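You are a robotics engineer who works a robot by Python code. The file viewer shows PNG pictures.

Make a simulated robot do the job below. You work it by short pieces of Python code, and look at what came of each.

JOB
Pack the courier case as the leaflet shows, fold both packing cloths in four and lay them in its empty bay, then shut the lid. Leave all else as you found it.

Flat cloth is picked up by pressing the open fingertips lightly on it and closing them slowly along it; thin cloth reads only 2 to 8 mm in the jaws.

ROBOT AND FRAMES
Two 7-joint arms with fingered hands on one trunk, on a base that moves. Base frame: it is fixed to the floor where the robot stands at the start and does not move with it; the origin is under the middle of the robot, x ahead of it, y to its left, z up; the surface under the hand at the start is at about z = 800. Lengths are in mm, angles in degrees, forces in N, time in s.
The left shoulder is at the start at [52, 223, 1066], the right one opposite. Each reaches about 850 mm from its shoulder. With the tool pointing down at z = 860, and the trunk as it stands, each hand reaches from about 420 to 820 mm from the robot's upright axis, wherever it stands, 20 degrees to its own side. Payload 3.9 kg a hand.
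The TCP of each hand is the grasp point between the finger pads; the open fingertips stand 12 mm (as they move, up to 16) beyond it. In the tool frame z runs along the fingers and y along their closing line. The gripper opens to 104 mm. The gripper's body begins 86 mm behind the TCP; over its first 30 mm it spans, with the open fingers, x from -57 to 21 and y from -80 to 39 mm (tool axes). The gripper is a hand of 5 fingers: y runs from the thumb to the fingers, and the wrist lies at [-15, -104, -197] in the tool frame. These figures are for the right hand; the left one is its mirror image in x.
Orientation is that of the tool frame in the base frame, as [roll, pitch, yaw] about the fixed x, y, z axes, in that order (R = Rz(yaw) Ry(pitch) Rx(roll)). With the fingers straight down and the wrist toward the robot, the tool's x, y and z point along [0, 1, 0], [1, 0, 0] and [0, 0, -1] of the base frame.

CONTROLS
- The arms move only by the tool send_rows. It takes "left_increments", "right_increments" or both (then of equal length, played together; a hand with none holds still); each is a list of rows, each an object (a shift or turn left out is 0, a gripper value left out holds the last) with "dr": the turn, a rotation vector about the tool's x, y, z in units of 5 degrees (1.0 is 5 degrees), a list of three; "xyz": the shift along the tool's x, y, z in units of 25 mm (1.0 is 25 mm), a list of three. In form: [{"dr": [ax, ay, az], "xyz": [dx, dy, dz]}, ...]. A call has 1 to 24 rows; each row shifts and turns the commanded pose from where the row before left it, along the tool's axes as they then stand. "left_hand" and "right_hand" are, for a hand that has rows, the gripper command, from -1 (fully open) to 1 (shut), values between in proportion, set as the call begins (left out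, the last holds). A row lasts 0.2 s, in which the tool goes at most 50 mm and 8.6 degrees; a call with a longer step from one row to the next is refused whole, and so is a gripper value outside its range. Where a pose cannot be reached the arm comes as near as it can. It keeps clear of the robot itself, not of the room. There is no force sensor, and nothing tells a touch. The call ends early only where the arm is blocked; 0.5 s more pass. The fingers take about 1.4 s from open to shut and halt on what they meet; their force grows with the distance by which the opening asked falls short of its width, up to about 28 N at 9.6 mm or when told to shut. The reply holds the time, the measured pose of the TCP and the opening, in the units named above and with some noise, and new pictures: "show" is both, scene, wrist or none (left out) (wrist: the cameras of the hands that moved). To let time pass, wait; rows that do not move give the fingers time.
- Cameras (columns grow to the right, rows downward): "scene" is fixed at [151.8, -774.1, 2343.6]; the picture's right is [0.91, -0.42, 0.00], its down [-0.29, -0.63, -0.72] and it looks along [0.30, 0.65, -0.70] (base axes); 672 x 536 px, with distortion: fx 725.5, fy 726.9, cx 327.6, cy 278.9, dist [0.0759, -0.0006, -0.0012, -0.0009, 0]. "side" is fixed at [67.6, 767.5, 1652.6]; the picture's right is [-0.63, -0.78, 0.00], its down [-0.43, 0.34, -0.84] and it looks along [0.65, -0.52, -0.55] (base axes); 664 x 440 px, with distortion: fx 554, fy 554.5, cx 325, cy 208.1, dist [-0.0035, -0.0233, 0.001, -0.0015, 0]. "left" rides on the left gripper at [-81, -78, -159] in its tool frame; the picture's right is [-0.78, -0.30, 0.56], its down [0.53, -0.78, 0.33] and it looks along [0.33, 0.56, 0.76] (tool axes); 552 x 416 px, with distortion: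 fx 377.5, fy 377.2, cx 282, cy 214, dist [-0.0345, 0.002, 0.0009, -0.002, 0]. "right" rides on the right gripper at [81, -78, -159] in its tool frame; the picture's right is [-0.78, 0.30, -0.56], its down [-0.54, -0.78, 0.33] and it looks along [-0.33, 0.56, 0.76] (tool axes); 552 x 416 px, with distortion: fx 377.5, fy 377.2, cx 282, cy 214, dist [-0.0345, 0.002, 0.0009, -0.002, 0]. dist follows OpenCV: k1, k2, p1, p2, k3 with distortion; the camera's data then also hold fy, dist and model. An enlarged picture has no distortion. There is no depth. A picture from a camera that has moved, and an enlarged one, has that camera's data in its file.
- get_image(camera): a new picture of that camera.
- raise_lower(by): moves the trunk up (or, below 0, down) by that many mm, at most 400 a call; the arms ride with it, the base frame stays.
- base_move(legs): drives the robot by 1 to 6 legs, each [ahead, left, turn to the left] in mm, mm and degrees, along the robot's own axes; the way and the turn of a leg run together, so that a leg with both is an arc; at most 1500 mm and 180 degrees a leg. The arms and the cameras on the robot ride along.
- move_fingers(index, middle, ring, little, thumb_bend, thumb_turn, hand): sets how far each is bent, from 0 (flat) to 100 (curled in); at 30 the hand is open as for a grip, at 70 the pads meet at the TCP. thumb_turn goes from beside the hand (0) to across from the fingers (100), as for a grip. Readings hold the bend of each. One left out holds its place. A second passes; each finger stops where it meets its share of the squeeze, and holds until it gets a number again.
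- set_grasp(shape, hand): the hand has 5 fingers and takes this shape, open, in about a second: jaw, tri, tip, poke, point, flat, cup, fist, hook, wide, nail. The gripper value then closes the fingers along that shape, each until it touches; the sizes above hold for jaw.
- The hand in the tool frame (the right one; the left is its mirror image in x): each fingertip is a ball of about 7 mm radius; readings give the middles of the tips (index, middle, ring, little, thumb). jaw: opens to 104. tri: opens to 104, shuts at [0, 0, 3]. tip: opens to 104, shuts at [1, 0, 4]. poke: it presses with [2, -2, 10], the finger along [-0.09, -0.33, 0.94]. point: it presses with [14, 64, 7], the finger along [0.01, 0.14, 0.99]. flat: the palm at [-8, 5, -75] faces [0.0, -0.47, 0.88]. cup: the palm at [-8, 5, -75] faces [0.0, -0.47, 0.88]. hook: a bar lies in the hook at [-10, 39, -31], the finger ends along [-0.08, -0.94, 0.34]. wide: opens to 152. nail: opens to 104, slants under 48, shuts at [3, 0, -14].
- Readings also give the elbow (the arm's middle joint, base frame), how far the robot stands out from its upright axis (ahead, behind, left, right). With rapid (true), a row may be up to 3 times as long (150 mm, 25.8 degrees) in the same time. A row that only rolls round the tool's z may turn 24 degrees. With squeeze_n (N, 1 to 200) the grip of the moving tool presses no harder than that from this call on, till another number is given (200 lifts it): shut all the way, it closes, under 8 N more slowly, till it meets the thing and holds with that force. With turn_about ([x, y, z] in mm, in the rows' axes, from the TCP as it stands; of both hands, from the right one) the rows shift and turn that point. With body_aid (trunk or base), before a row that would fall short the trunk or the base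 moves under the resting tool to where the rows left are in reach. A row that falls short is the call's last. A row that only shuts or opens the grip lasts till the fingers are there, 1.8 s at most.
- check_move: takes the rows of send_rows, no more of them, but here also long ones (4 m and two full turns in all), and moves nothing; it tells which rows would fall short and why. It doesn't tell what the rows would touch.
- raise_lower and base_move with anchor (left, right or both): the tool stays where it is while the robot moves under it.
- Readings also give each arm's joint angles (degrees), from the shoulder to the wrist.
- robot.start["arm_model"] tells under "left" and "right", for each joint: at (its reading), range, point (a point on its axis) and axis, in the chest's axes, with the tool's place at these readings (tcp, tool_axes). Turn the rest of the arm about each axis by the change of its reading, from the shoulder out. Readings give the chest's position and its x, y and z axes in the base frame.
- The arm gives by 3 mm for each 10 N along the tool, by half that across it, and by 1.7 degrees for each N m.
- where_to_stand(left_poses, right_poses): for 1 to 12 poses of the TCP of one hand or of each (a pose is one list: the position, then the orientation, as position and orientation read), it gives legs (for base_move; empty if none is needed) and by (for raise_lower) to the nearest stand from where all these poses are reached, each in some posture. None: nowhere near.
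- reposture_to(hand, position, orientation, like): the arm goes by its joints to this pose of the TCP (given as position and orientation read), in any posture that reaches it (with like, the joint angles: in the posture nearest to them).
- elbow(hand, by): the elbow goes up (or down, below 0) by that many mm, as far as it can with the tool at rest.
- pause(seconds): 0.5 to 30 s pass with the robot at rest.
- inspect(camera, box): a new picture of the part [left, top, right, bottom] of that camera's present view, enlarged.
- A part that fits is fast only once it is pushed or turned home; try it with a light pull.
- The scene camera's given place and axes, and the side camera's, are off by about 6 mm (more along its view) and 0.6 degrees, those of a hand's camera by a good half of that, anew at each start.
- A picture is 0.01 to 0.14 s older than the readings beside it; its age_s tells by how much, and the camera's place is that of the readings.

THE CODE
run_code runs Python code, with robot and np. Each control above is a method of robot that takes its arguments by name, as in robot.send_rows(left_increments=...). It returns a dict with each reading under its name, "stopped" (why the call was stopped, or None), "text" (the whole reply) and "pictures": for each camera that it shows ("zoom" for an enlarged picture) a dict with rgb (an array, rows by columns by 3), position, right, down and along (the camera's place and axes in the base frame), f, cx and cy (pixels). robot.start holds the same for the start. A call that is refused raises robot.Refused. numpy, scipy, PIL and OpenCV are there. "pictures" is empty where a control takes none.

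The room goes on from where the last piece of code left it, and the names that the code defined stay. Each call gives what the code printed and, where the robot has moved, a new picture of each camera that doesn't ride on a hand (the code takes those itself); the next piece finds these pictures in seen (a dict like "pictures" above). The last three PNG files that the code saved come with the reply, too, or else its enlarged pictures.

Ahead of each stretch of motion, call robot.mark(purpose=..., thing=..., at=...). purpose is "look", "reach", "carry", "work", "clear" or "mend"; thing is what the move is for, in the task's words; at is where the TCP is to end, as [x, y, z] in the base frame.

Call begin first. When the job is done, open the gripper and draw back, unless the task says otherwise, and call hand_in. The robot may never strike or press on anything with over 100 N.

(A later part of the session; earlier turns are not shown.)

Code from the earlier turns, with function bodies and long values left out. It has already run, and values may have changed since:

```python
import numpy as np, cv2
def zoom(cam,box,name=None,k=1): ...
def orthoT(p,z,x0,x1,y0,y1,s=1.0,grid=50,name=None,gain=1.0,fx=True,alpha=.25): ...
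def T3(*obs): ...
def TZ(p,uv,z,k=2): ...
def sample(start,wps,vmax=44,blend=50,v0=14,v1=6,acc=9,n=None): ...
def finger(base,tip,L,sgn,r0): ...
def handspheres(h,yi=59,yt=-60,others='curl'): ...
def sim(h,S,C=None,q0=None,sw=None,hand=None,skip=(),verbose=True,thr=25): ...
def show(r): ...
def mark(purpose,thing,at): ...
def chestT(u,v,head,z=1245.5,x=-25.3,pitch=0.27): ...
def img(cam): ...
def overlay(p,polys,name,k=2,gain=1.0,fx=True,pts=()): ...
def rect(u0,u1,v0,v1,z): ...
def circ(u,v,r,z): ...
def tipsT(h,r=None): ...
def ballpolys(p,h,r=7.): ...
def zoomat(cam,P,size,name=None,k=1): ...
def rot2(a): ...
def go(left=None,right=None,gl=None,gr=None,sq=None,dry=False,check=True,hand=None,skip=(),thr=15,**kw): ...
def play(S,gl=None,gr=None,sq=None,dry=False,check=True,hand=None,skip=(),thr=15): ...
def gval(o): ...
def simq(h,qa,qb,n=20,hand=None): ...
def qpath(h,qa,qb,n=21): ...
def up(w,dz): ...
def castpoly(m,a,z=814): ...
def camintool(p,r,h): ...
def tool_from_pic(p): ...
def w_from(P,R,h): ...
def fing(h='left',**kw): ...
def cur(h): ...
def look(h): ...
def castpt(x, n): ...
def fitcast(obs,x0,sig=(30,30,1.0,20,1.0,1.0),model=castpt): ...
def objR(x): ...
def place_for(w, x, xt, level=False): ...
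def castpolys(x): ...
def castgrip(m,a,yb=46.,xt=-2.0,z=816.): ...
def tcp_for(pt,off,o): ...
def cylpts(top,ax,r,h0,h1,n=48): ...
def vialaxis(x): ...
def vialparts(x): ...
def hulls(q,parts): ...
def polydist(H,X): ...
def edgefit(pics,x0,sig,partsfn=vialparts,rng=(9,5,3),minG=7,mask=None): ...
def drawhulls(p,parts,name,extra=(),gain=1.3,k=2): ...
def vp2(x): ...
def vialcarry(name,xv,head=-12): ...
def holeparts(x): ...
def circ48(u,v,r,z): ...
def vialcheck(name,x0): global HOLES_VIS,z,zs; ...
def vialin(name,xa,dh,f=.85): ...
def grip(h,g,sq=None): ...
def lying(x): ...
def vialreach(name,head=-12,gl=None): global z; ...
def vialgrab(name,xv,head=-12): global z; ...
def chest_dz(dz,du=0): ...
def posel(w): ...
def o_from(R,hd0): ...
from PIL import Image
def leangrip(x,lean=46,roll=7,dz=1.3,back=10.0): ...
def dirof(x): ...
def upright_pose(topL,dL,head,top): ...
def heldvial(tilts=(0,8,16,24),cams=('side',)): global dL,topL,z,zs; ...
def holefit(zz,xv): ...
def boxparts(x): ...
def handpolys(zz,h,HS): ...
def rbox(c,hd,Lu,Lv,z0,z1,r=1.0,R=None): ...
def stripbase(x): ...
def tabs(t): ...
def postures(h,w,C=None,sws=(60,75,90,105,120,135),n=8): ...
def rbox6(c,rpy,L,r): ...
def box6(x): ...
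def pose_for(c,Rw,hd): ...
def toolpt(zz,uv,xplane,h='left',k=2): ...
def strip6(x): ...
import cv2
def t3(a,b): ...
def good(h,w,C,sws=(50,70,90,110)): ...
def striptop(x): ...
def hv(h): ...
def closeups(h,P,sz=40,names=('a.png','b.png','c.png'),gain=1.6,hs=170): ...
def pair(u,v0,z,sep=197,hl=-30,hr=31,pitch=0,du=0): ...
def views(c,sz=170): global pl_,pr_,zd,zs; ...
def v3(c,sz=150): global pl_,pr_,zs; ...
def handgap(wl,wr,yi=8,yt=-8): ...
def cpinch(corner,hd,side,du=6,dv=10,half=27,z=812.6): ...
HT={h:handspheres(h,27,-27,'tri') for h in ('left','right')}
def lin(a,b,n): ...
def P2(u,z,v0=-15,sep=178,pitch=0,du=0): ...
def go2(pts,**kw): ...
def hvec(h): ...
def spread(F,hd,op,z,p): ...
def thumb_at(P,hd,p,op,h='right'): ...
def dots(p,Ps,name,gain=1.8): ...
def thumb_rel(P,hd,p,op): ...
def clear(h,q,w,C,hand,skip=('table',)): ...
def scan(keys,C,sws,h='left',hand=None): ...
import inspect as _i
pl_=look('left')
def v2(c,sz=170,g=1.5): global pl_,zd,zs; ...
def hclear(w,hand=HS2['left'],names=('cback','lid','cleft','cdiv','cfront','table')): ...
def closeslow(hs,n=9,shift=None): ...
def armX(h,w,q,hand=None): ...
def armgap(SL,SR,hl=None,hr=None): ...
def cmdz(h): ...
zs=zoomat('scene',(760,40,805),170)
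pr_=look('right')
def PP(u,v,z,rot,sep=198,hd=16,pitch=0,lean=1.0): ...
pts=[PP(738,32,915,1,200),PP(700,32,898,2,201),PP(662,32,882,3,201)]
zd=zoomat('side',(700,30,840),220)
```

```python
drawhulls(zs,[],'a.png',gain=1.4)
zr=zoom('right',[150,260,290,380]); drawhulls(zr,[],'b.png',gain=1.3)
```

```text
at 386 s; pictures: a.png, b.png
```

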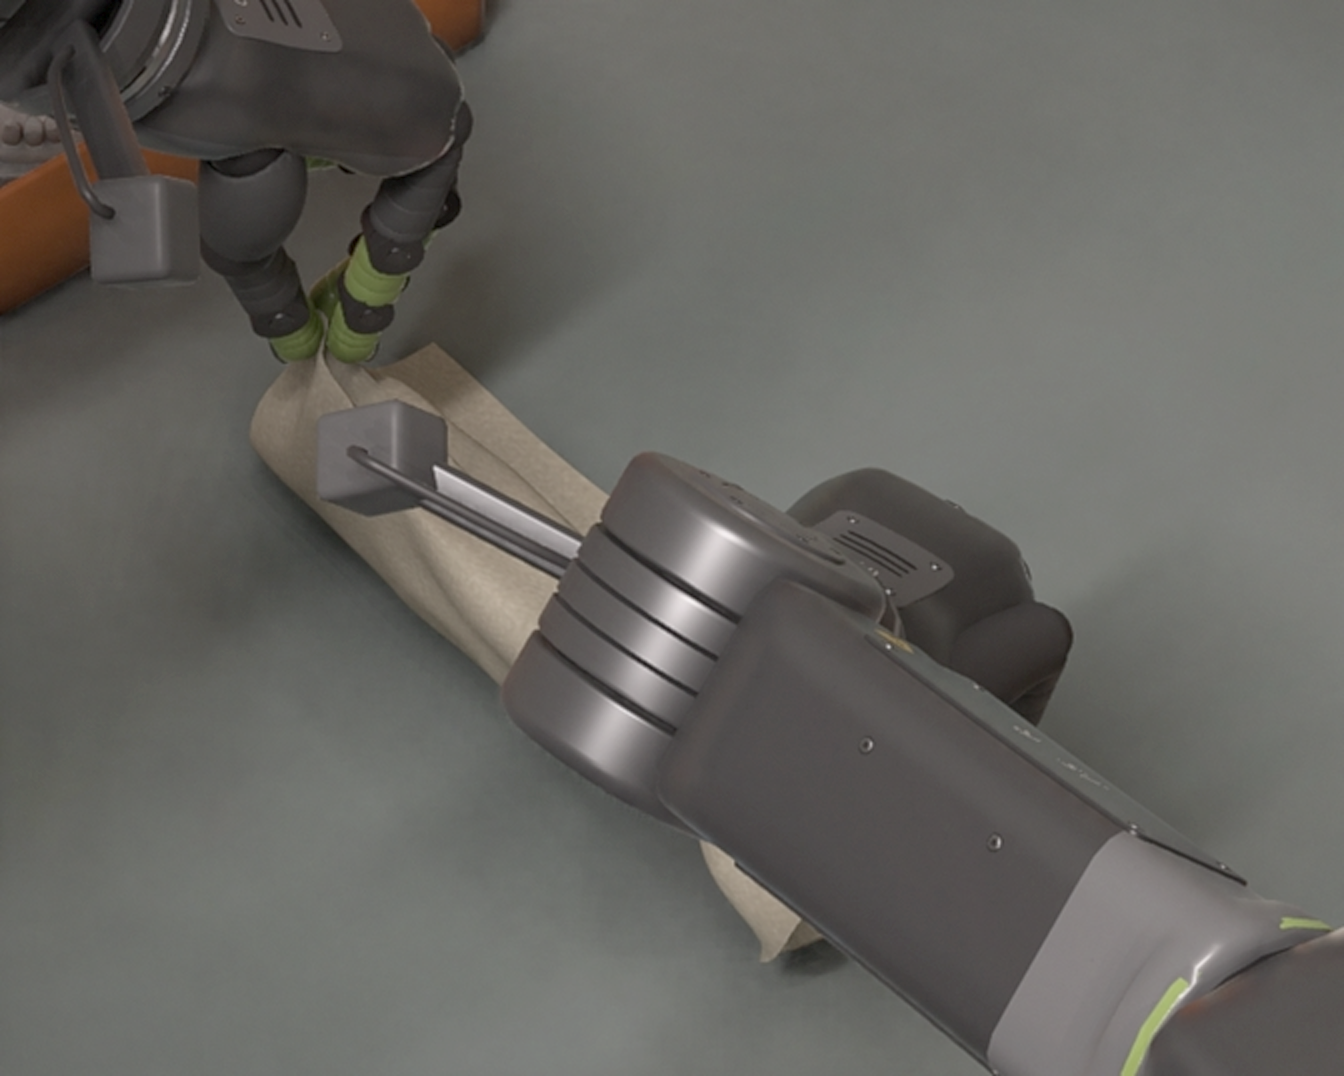

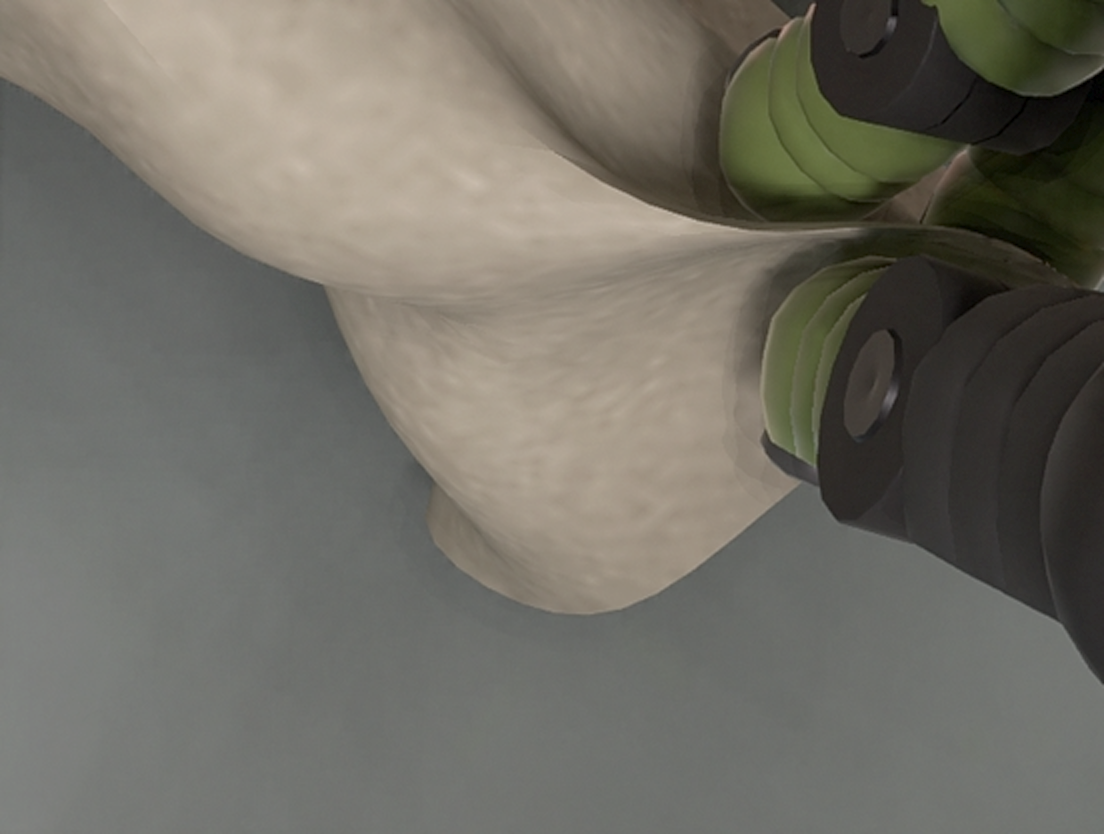

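```python
pts=[PP(636,30,860,3,201),PP(606,28,836,3,201)]
go2(pts,dry=True,thr=30,skip=('table','beige_cloth'),vmax=16,v0=8,v1=6,acc=5)
r=go2(pts,vmax=16,v0=8,v1=6,acc=5)
v3((650,30,830),150)
```

```text
left n=6 margin(9, 'j4', 5) fails[] q_end [  87   49 -118  135   24  -67   93] {}
right n=6 margin(15, 'j4', 5) fails[] q_end [  90   34 -119  129   28  -67   97] {}
every row is in reach
left fingertips at the last pose, as now bent (base frame): [[563.0, 244.0, 832.0], [565.0, 260.0, 831.0], [558.0, 279.0, 902.0], [557.0, 290.0, 906.0], [551.0, 252.0, 832.0]]
right fingertips at the last pose, as now bent (base frame): [[609.0, 64.0, 832.0], [621.0, 49.0, 832.0], [624.0, 31.0, 902.0], [629.0, 20.0, 906.0], [604.0, 48.0, 832.0]]
t=387.3 rows=6 stopped=None
 left: [600.8 129.8 837.1 -12.8   0.3  -0.7] err [0.1 1.5 1.1 0.2 0.3 0.3] open 0.1 q [  86   49 -117  135   24  -68   93] sw 102 elbow [ 488.8  451.5 1139.4]
 right: [612.1 -72.8 837.2  19.2  -0.2   1. ] err [ 0.9 -0.4  1.2  0.2 -0.2  0. ] open 0.0 q [  88   36 -116  129   29  -67   94] sw 103 elbow [ 537.9 -408.3 1142.1]
at 387 s; pictures: scene, side, a.png, b.png, c.png
```

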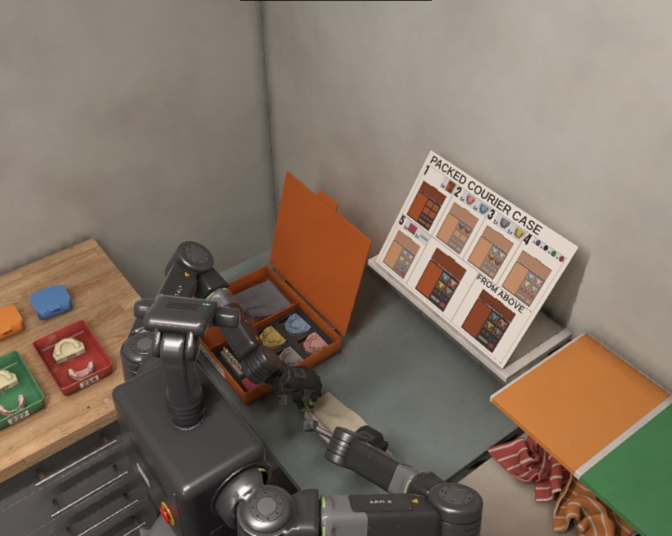

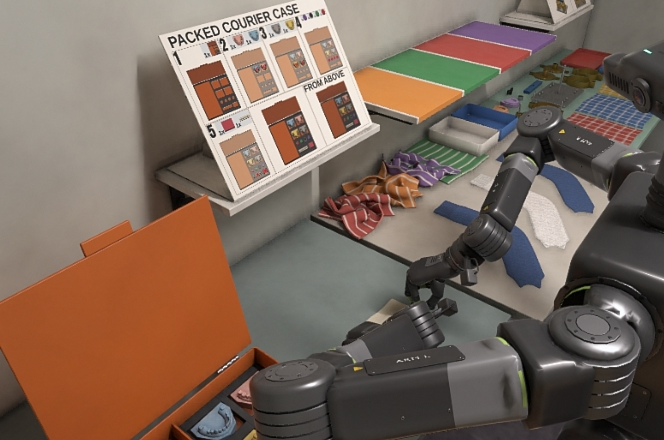

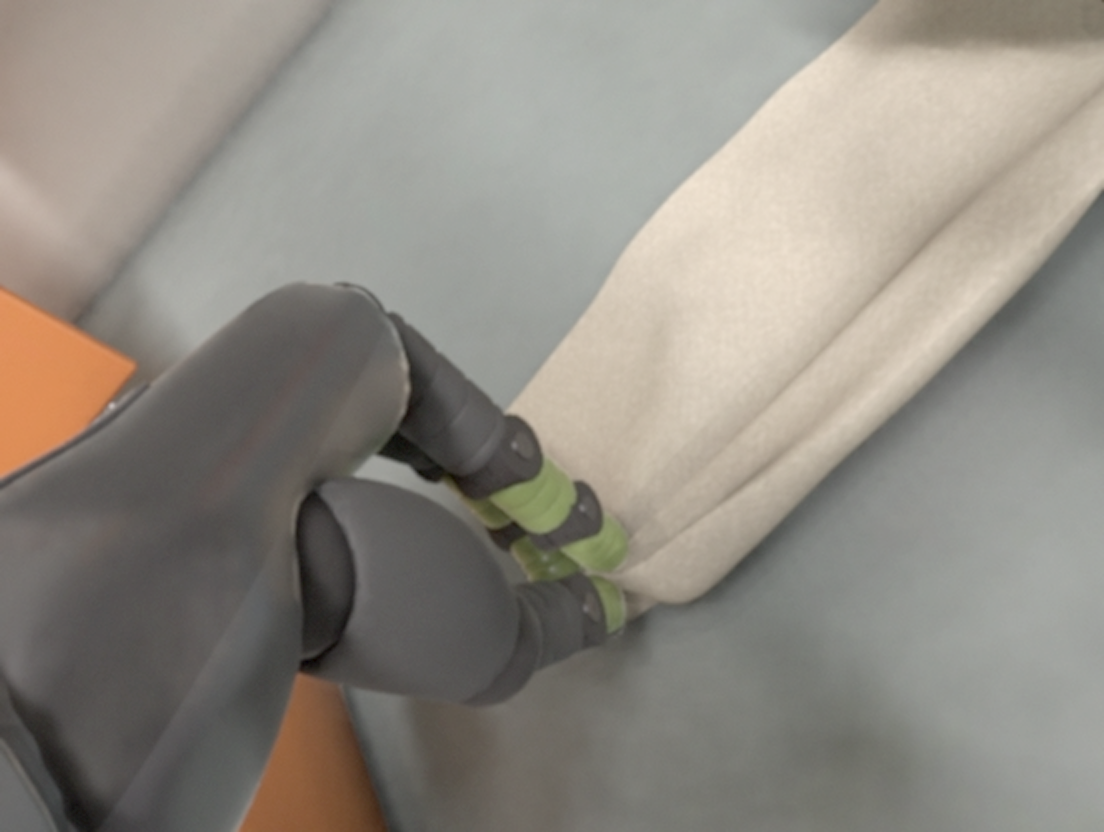

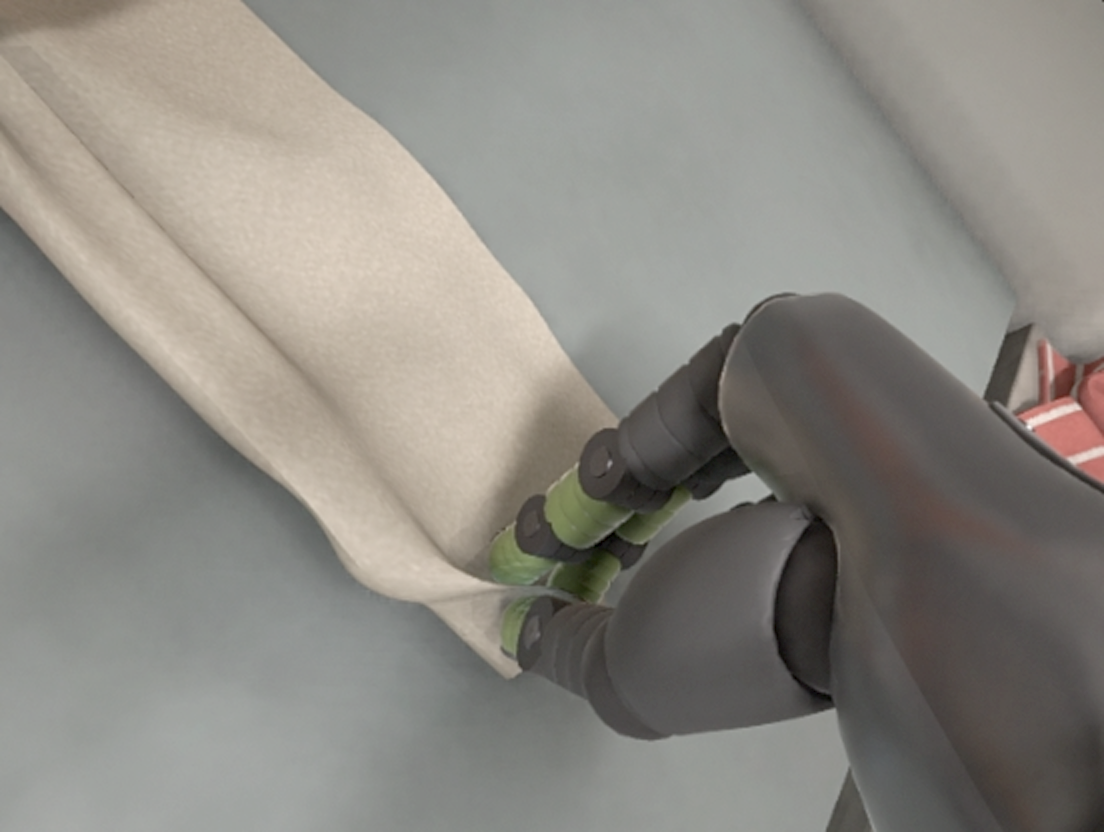

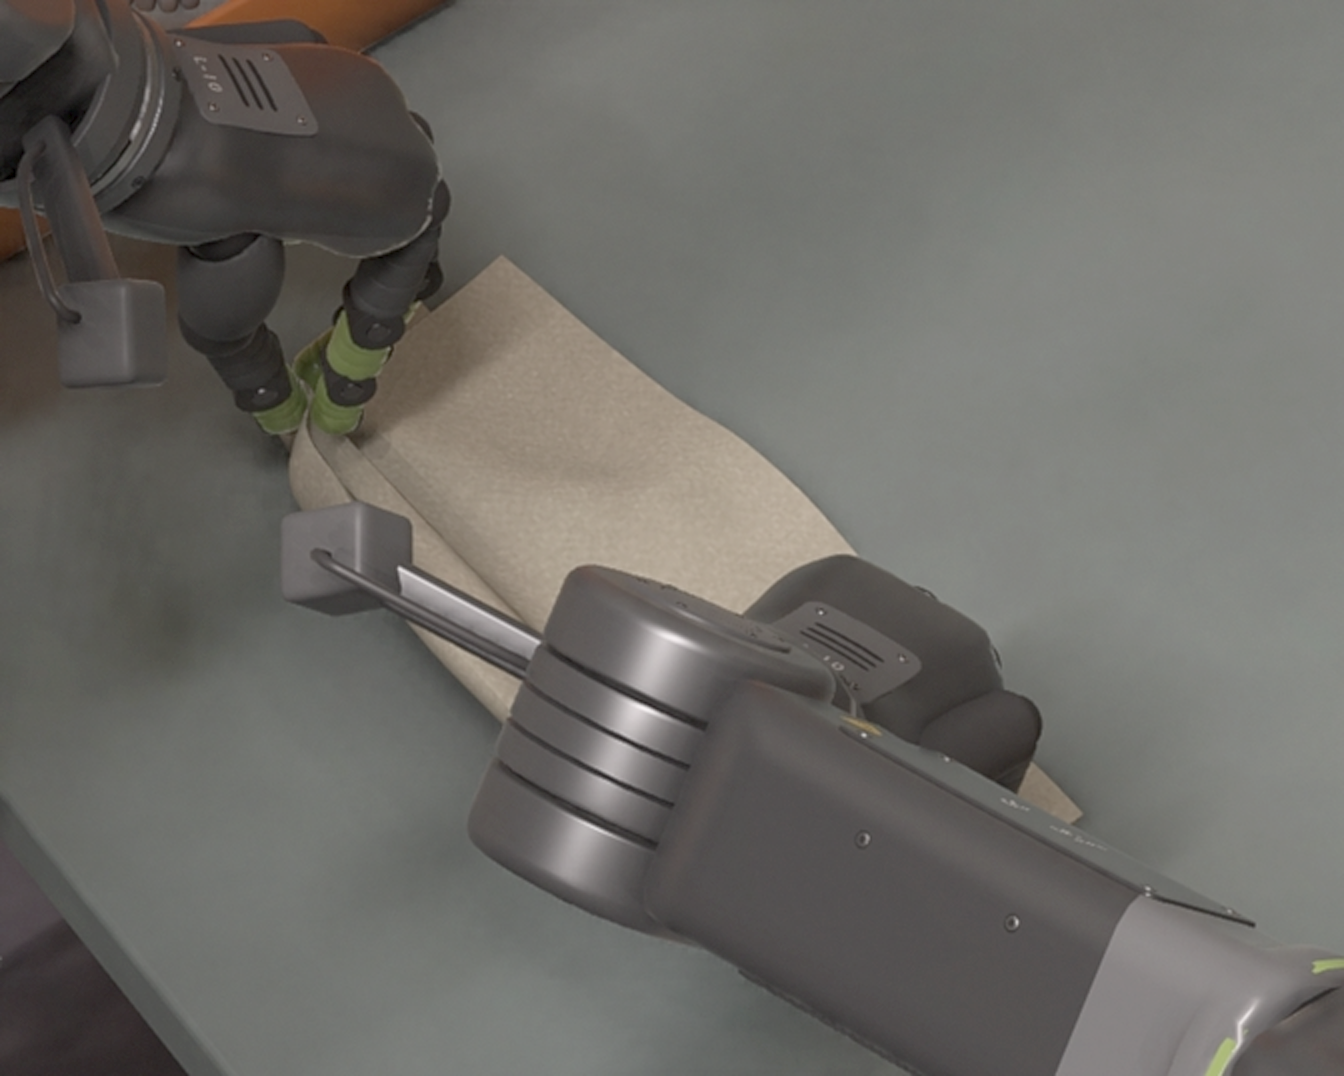

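```python
l=cur('left'); r_=cur('right')
L=[l+[-3,0,10,0,0,0],l+[0,4,35,-4,0,0],(622,140,900,-32,0,0)]
R=[r_+[-3,0,10,0,0,0],r_+[2,-6,38,0,0,0],(650,-160,895,25,0,0),(690,-205,895,28,0,0)]
kw=dict(vmax=30,v0=4,v1=8,acc=7,blend=20)
n=max(len(sample(l,L,**kw)),len(sample(r_,R,**kw)))-1
SL,SR=sample(l,L,n=n,**kw),sample(r_,R,n=n,**kw); print(n,armgap(SL,SR)); sim('left',SL,hand=HT['left'],thr=30,skip=('table',))
mark('clear','beige packing cloth, folded in half',L[-1])
r=play({'left':SL,'right':SR},gl=gval(30),gr=gval(30),sq=25)
v3((650,30,810),150)
c=orthoT(zs,803,540,760,-130,200,s=3.5,gain=1.3,name='b.png')
```

```text
9 (35.8, 0, 'cam', 'cam')
left n=9 margin(6, 'j4', 3) fails[] q_end [  99   58 -115  134   46  -50   60] {}
t=390.2 rows=9 stopped=None
 left: [623.3 139.8 897.7 -31.9  -0.3  -0.2] err [ 1.3 -0.2 -2.3  0.1 -0.3 -0.2] open 30.5 q [ 102   57 -119  133   46  -48   62] sw 105 elbow [ 458.2  481.6 1195. ]
 right: [ 690.5 -206.2  895.7   27.8    0.3    0.1] err [ 0.5 -1.2  0.7 -0.2  0.3  0.1] open 31.3 q [ 107   59 -124  120   55  -40   51] sw 108 elbow [ 447.1 -500.4 1207.1]
at 390 s; pictures: scene, side, a.png, c.png, b.png
```

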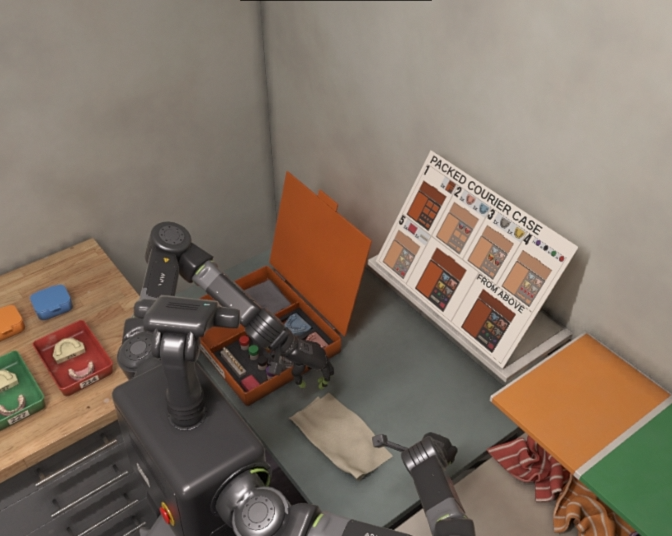

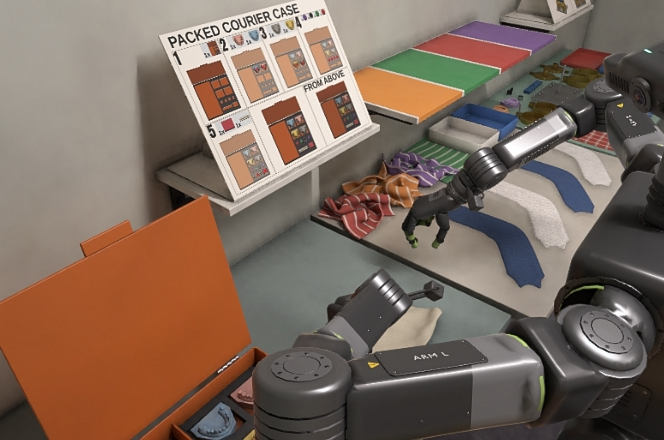

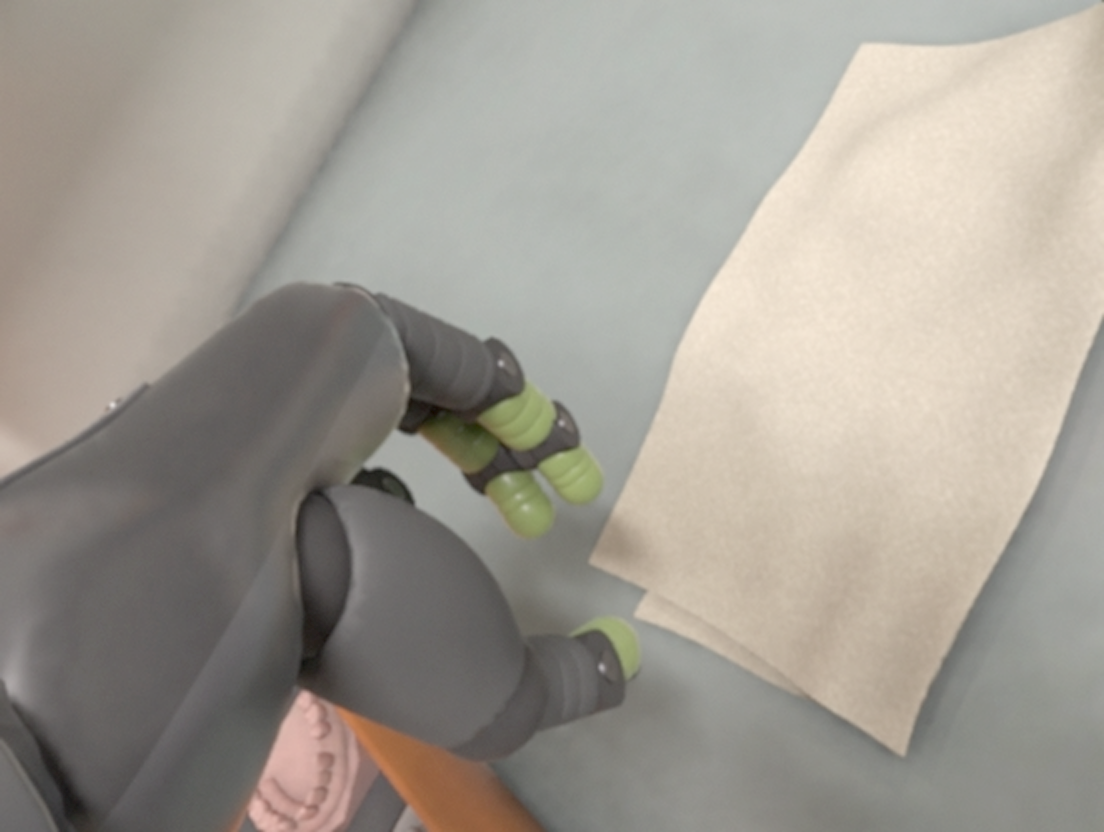

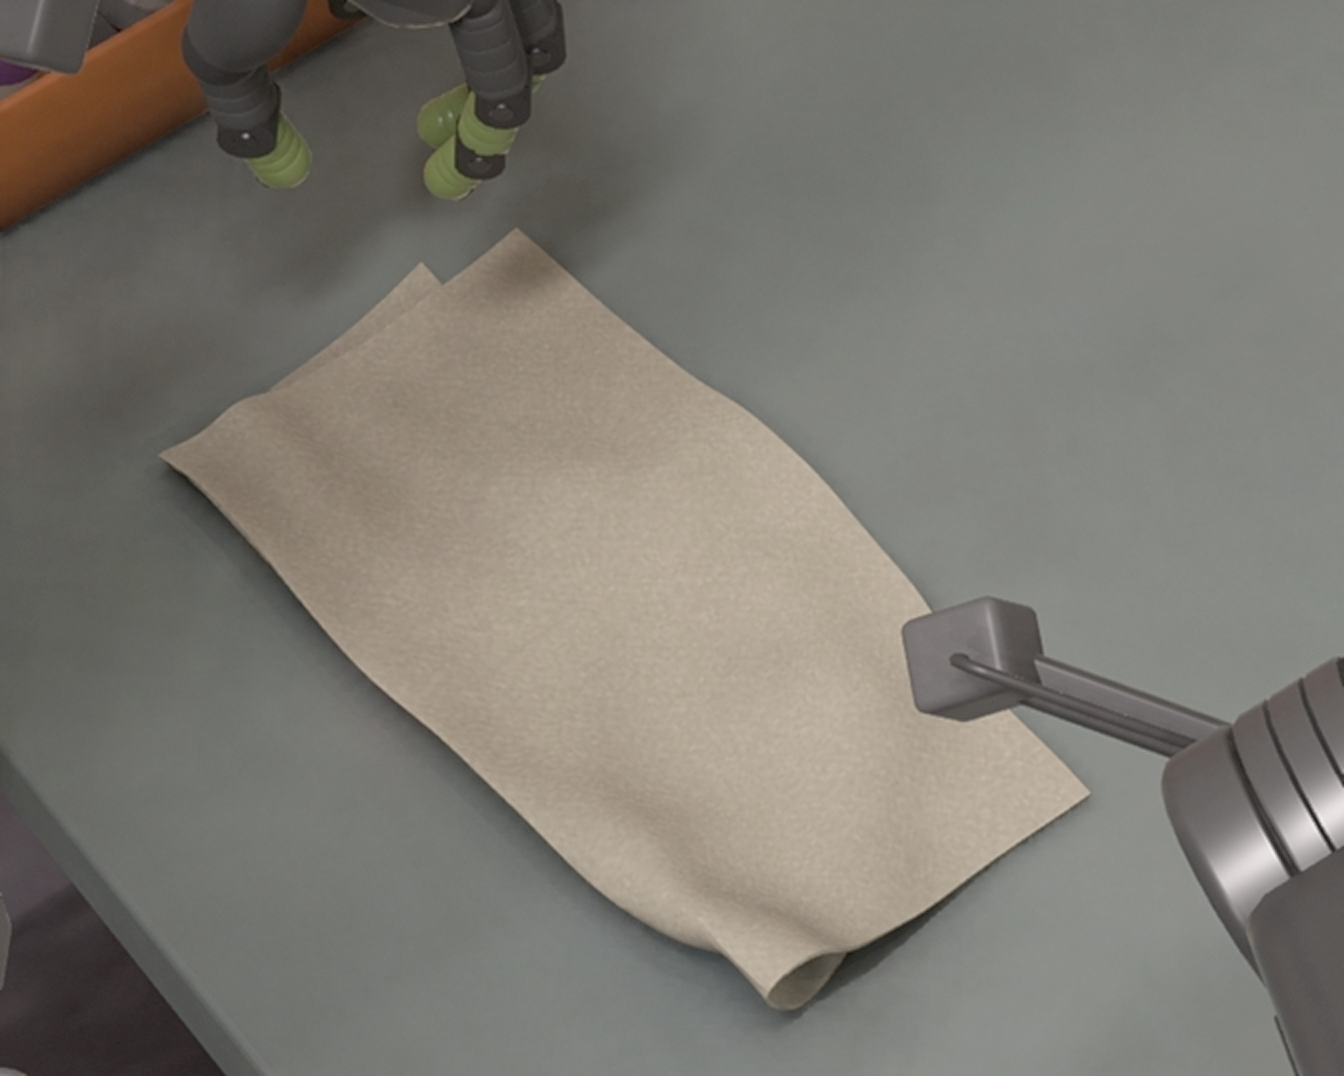

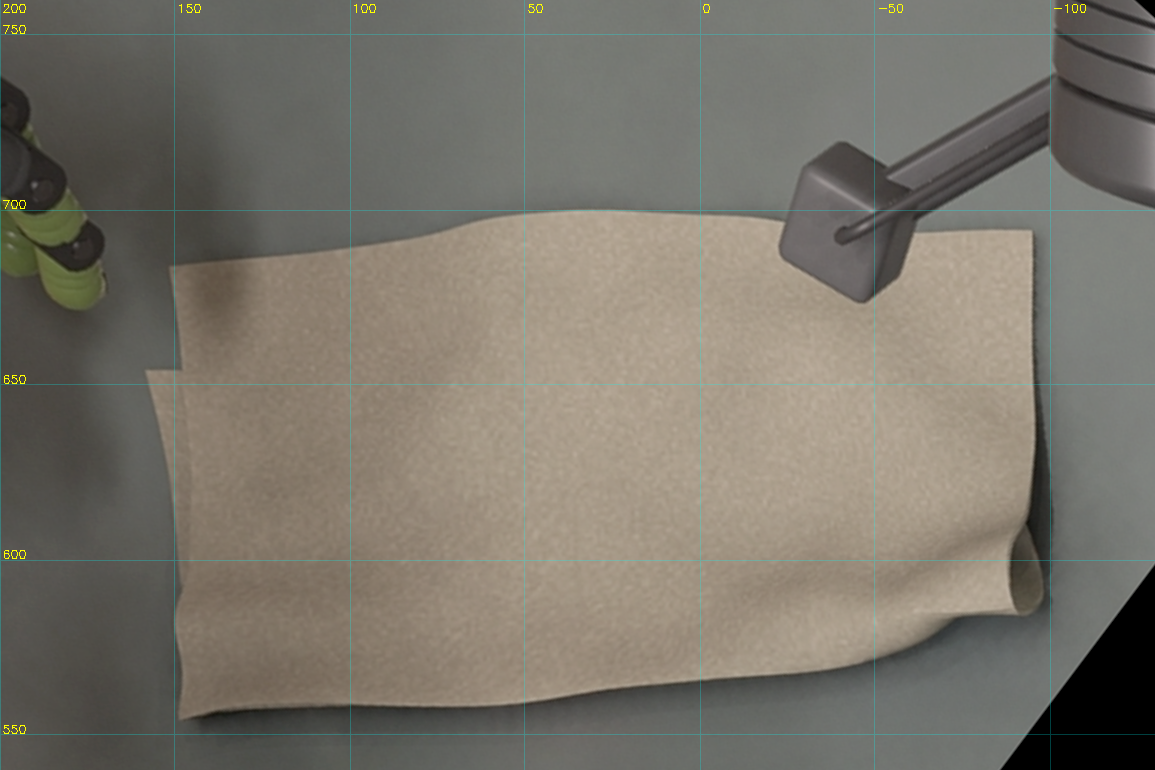

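```python
z1=zoomat('scene',(635,-70,805),70); drawhulls(z1,[],'a.png',gain=1.5)
z2=zoomat('side',(635,-50,805),110); drawhulls(z2,[],'b.png',gain=1.3)
a=orthoT(pl_,803,540,720,-110,180,s=4,gain=1.0)
g=cv2.cvtColor(a,cv2.COLOR_RGB2GRAY).astype(float); m=np.percentile(g[200:550,200:1000],[1,99]); Image.fromarray(((g-m[0])/(m[1]-m[0])*220+15).clip(0,255).astype(np.uint8)).save('c.png')
```

```text
at 390 s; pictures: a.png, b.png, c.png
```

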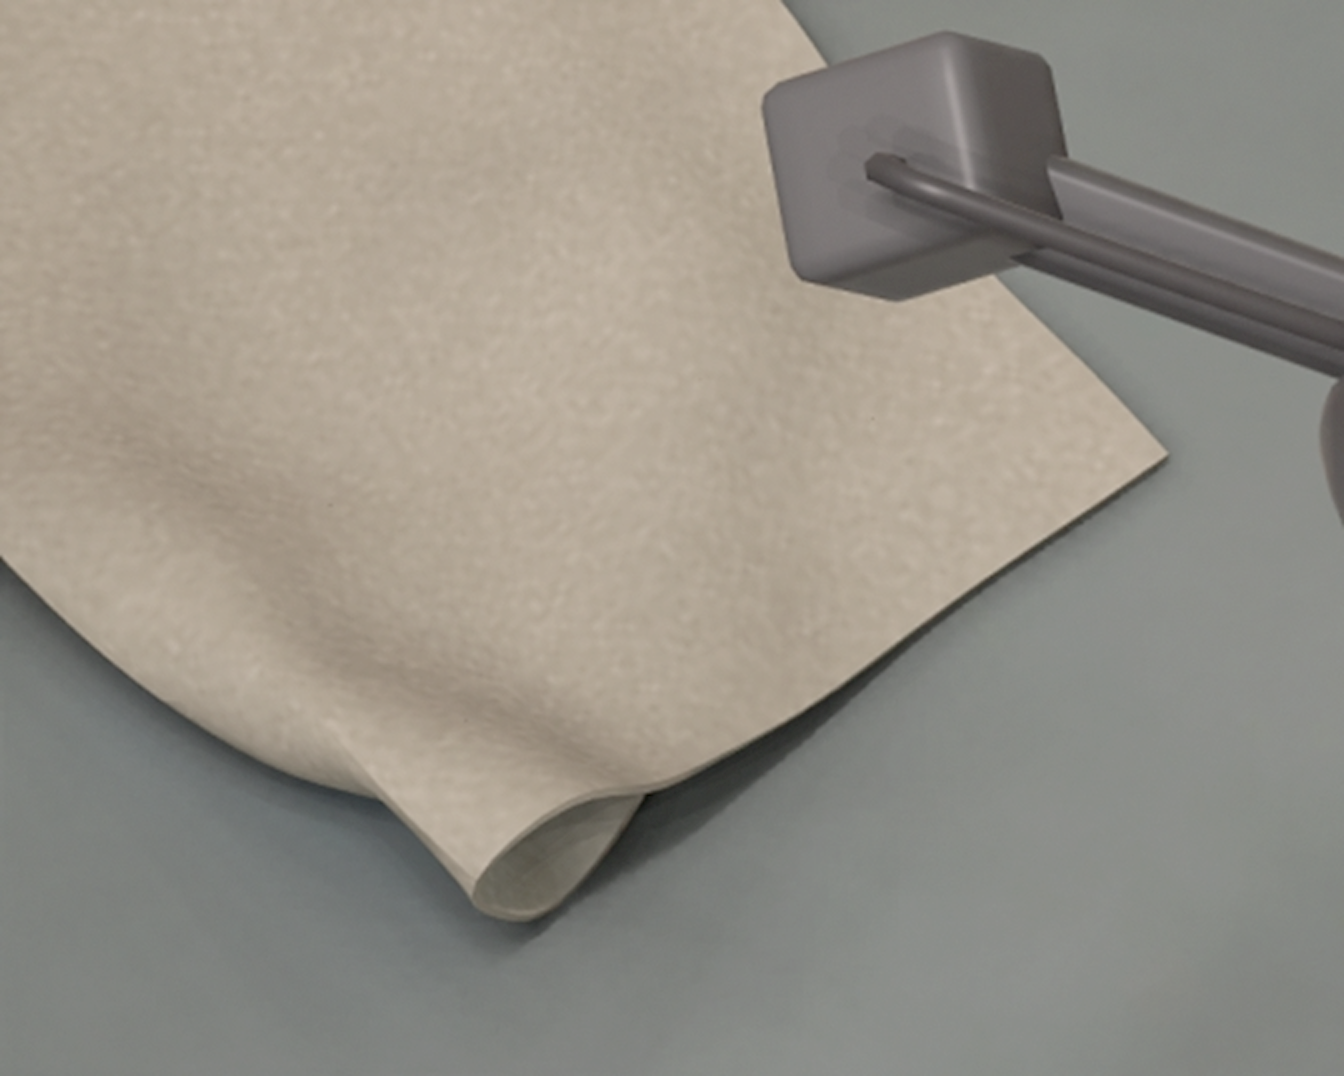

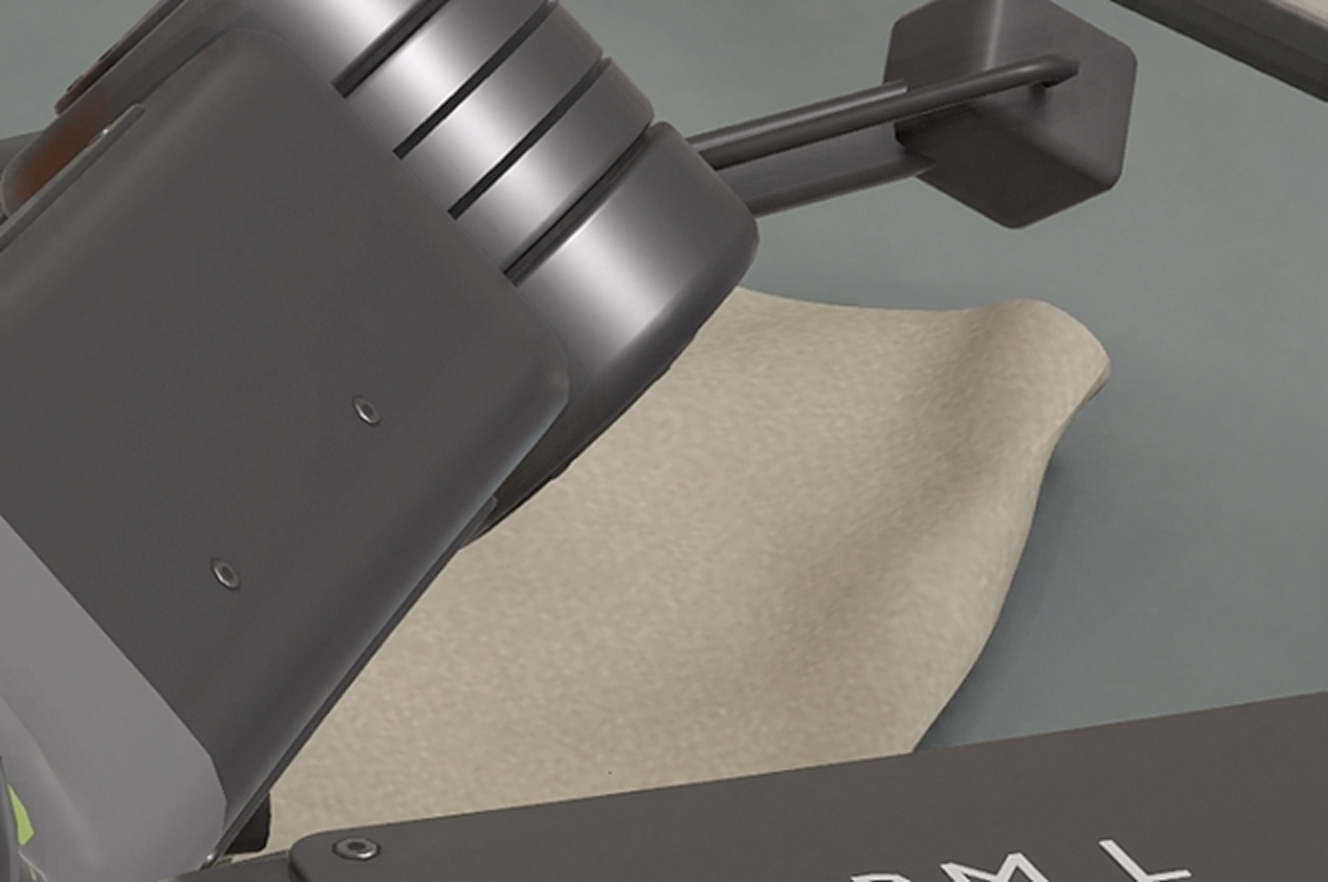

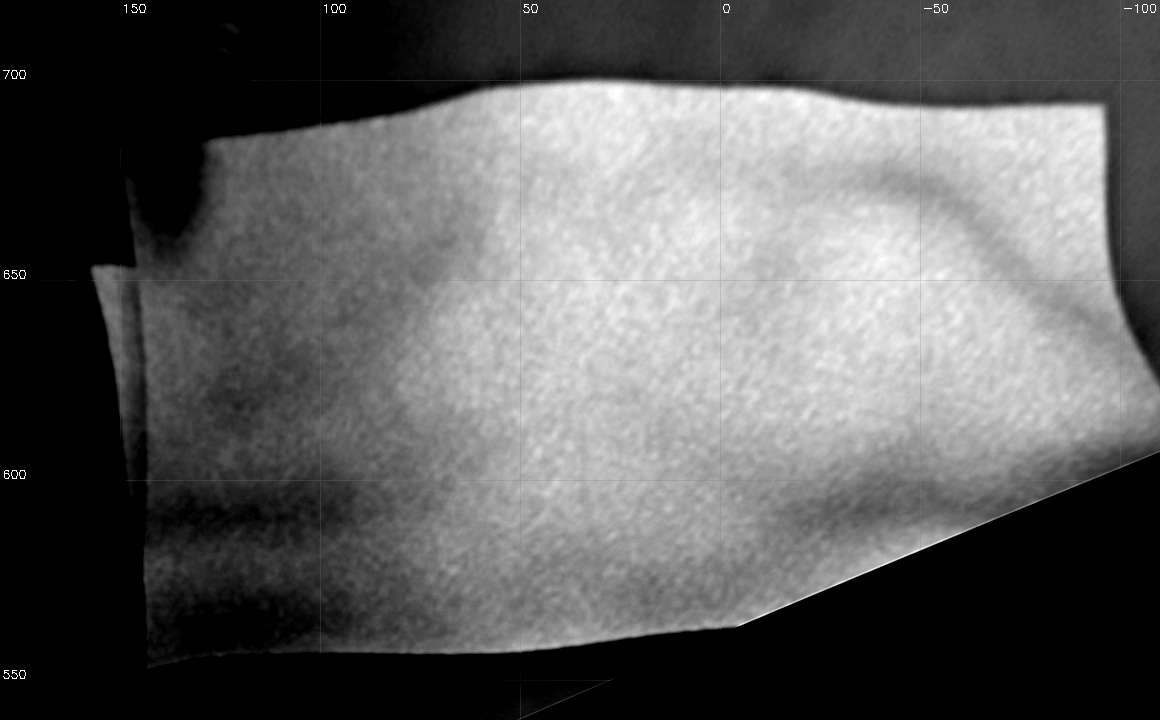

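```python
wL=np.array([654.5,134,811,-12,-.3,-.5]); wR=np.array([661.6,-81,811,14,0,1.5])
print(handgap(wL,wR,24,-24))
L=[(645,138,868,-18,0,0),np.r_[wL[:2],838,wL[3:]]]
R=[(668,-115,875,18,0,0),np.r_[wR[:2],838,wR[3:]]]
kw=dict(vmax=30,v0=10,v1=6,acc=8,blend=25)
n=max(len(sample(cur('left'),L,**kw)),len(sample(cur('right'),R,**kw)))-1
SL,SR=sample(cur('left'),L,n=n,**kw),sample(cur('right'),R,n=n,**kw)
print(n,armgap(SL,SR))
mark('mend','beige packing cloth: top corners, to lay the first fold again',wL)
r=play({'left':SL,'right':SR},gl=gval(35),gr=gval(35),sq=25)
v3((650,30,810),150)
print(cur('left'),cur('right'),cmdz('left'),cmdz('right'),tipsT('left')[[0,1,4]],tipsT('right')[[0,1,4]])
a=orthoT(pl_,803,540,760,-130,200,s=3.5,gain=1.2,name='a.png'); b=orthoT(pr_,803,540,760,-130,200,s=3.5,gain=1.2,name='b.png')
```

```text
(37.9, 'cam', 'cam')
7 (37.9, 7, 'cam', 'cam')
t=392.9 rows=7 stopped=None
 left: [655.5 134.5 839.4 -12.   -0.5  -0.4] err [ 1.   0.5  1.4 -0.  -0.2  0.1] open 35.1 q [  90   47 -116  125   32  -61   87] sw 104 elbow [ 500.6  444.6 1152.3]
 right: [663.3 -80.4 837.4  14.1   0.    1.1] err [ 1.7  0.6 -0.6  0.1  0.  -0.4] open 34.7 q [  89   36 -115  121   33  -64   92] sw 104 elbow [ 543.  -403.9 1150.7]
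[655.4 135.  840.2 -12.   -0.4  -0.4] [662.4 -82.  836.4  14.2  -0.1   1. ] [834.4 834.4 894.6 900.6 835.8] [833.  832.8 892.4 898.2 834. ] [[677.1 119.7 835.2]
 [682.3 138.2 835.4]
 [631.2 139.8 837. ]] [[685.6 -66.7 832.8]
 [688.6 -82.9 832.2]
 [638.9 -85.6 833.9]]
at 393 s; pictures: scene, side, c.png, a.png, b.png
```

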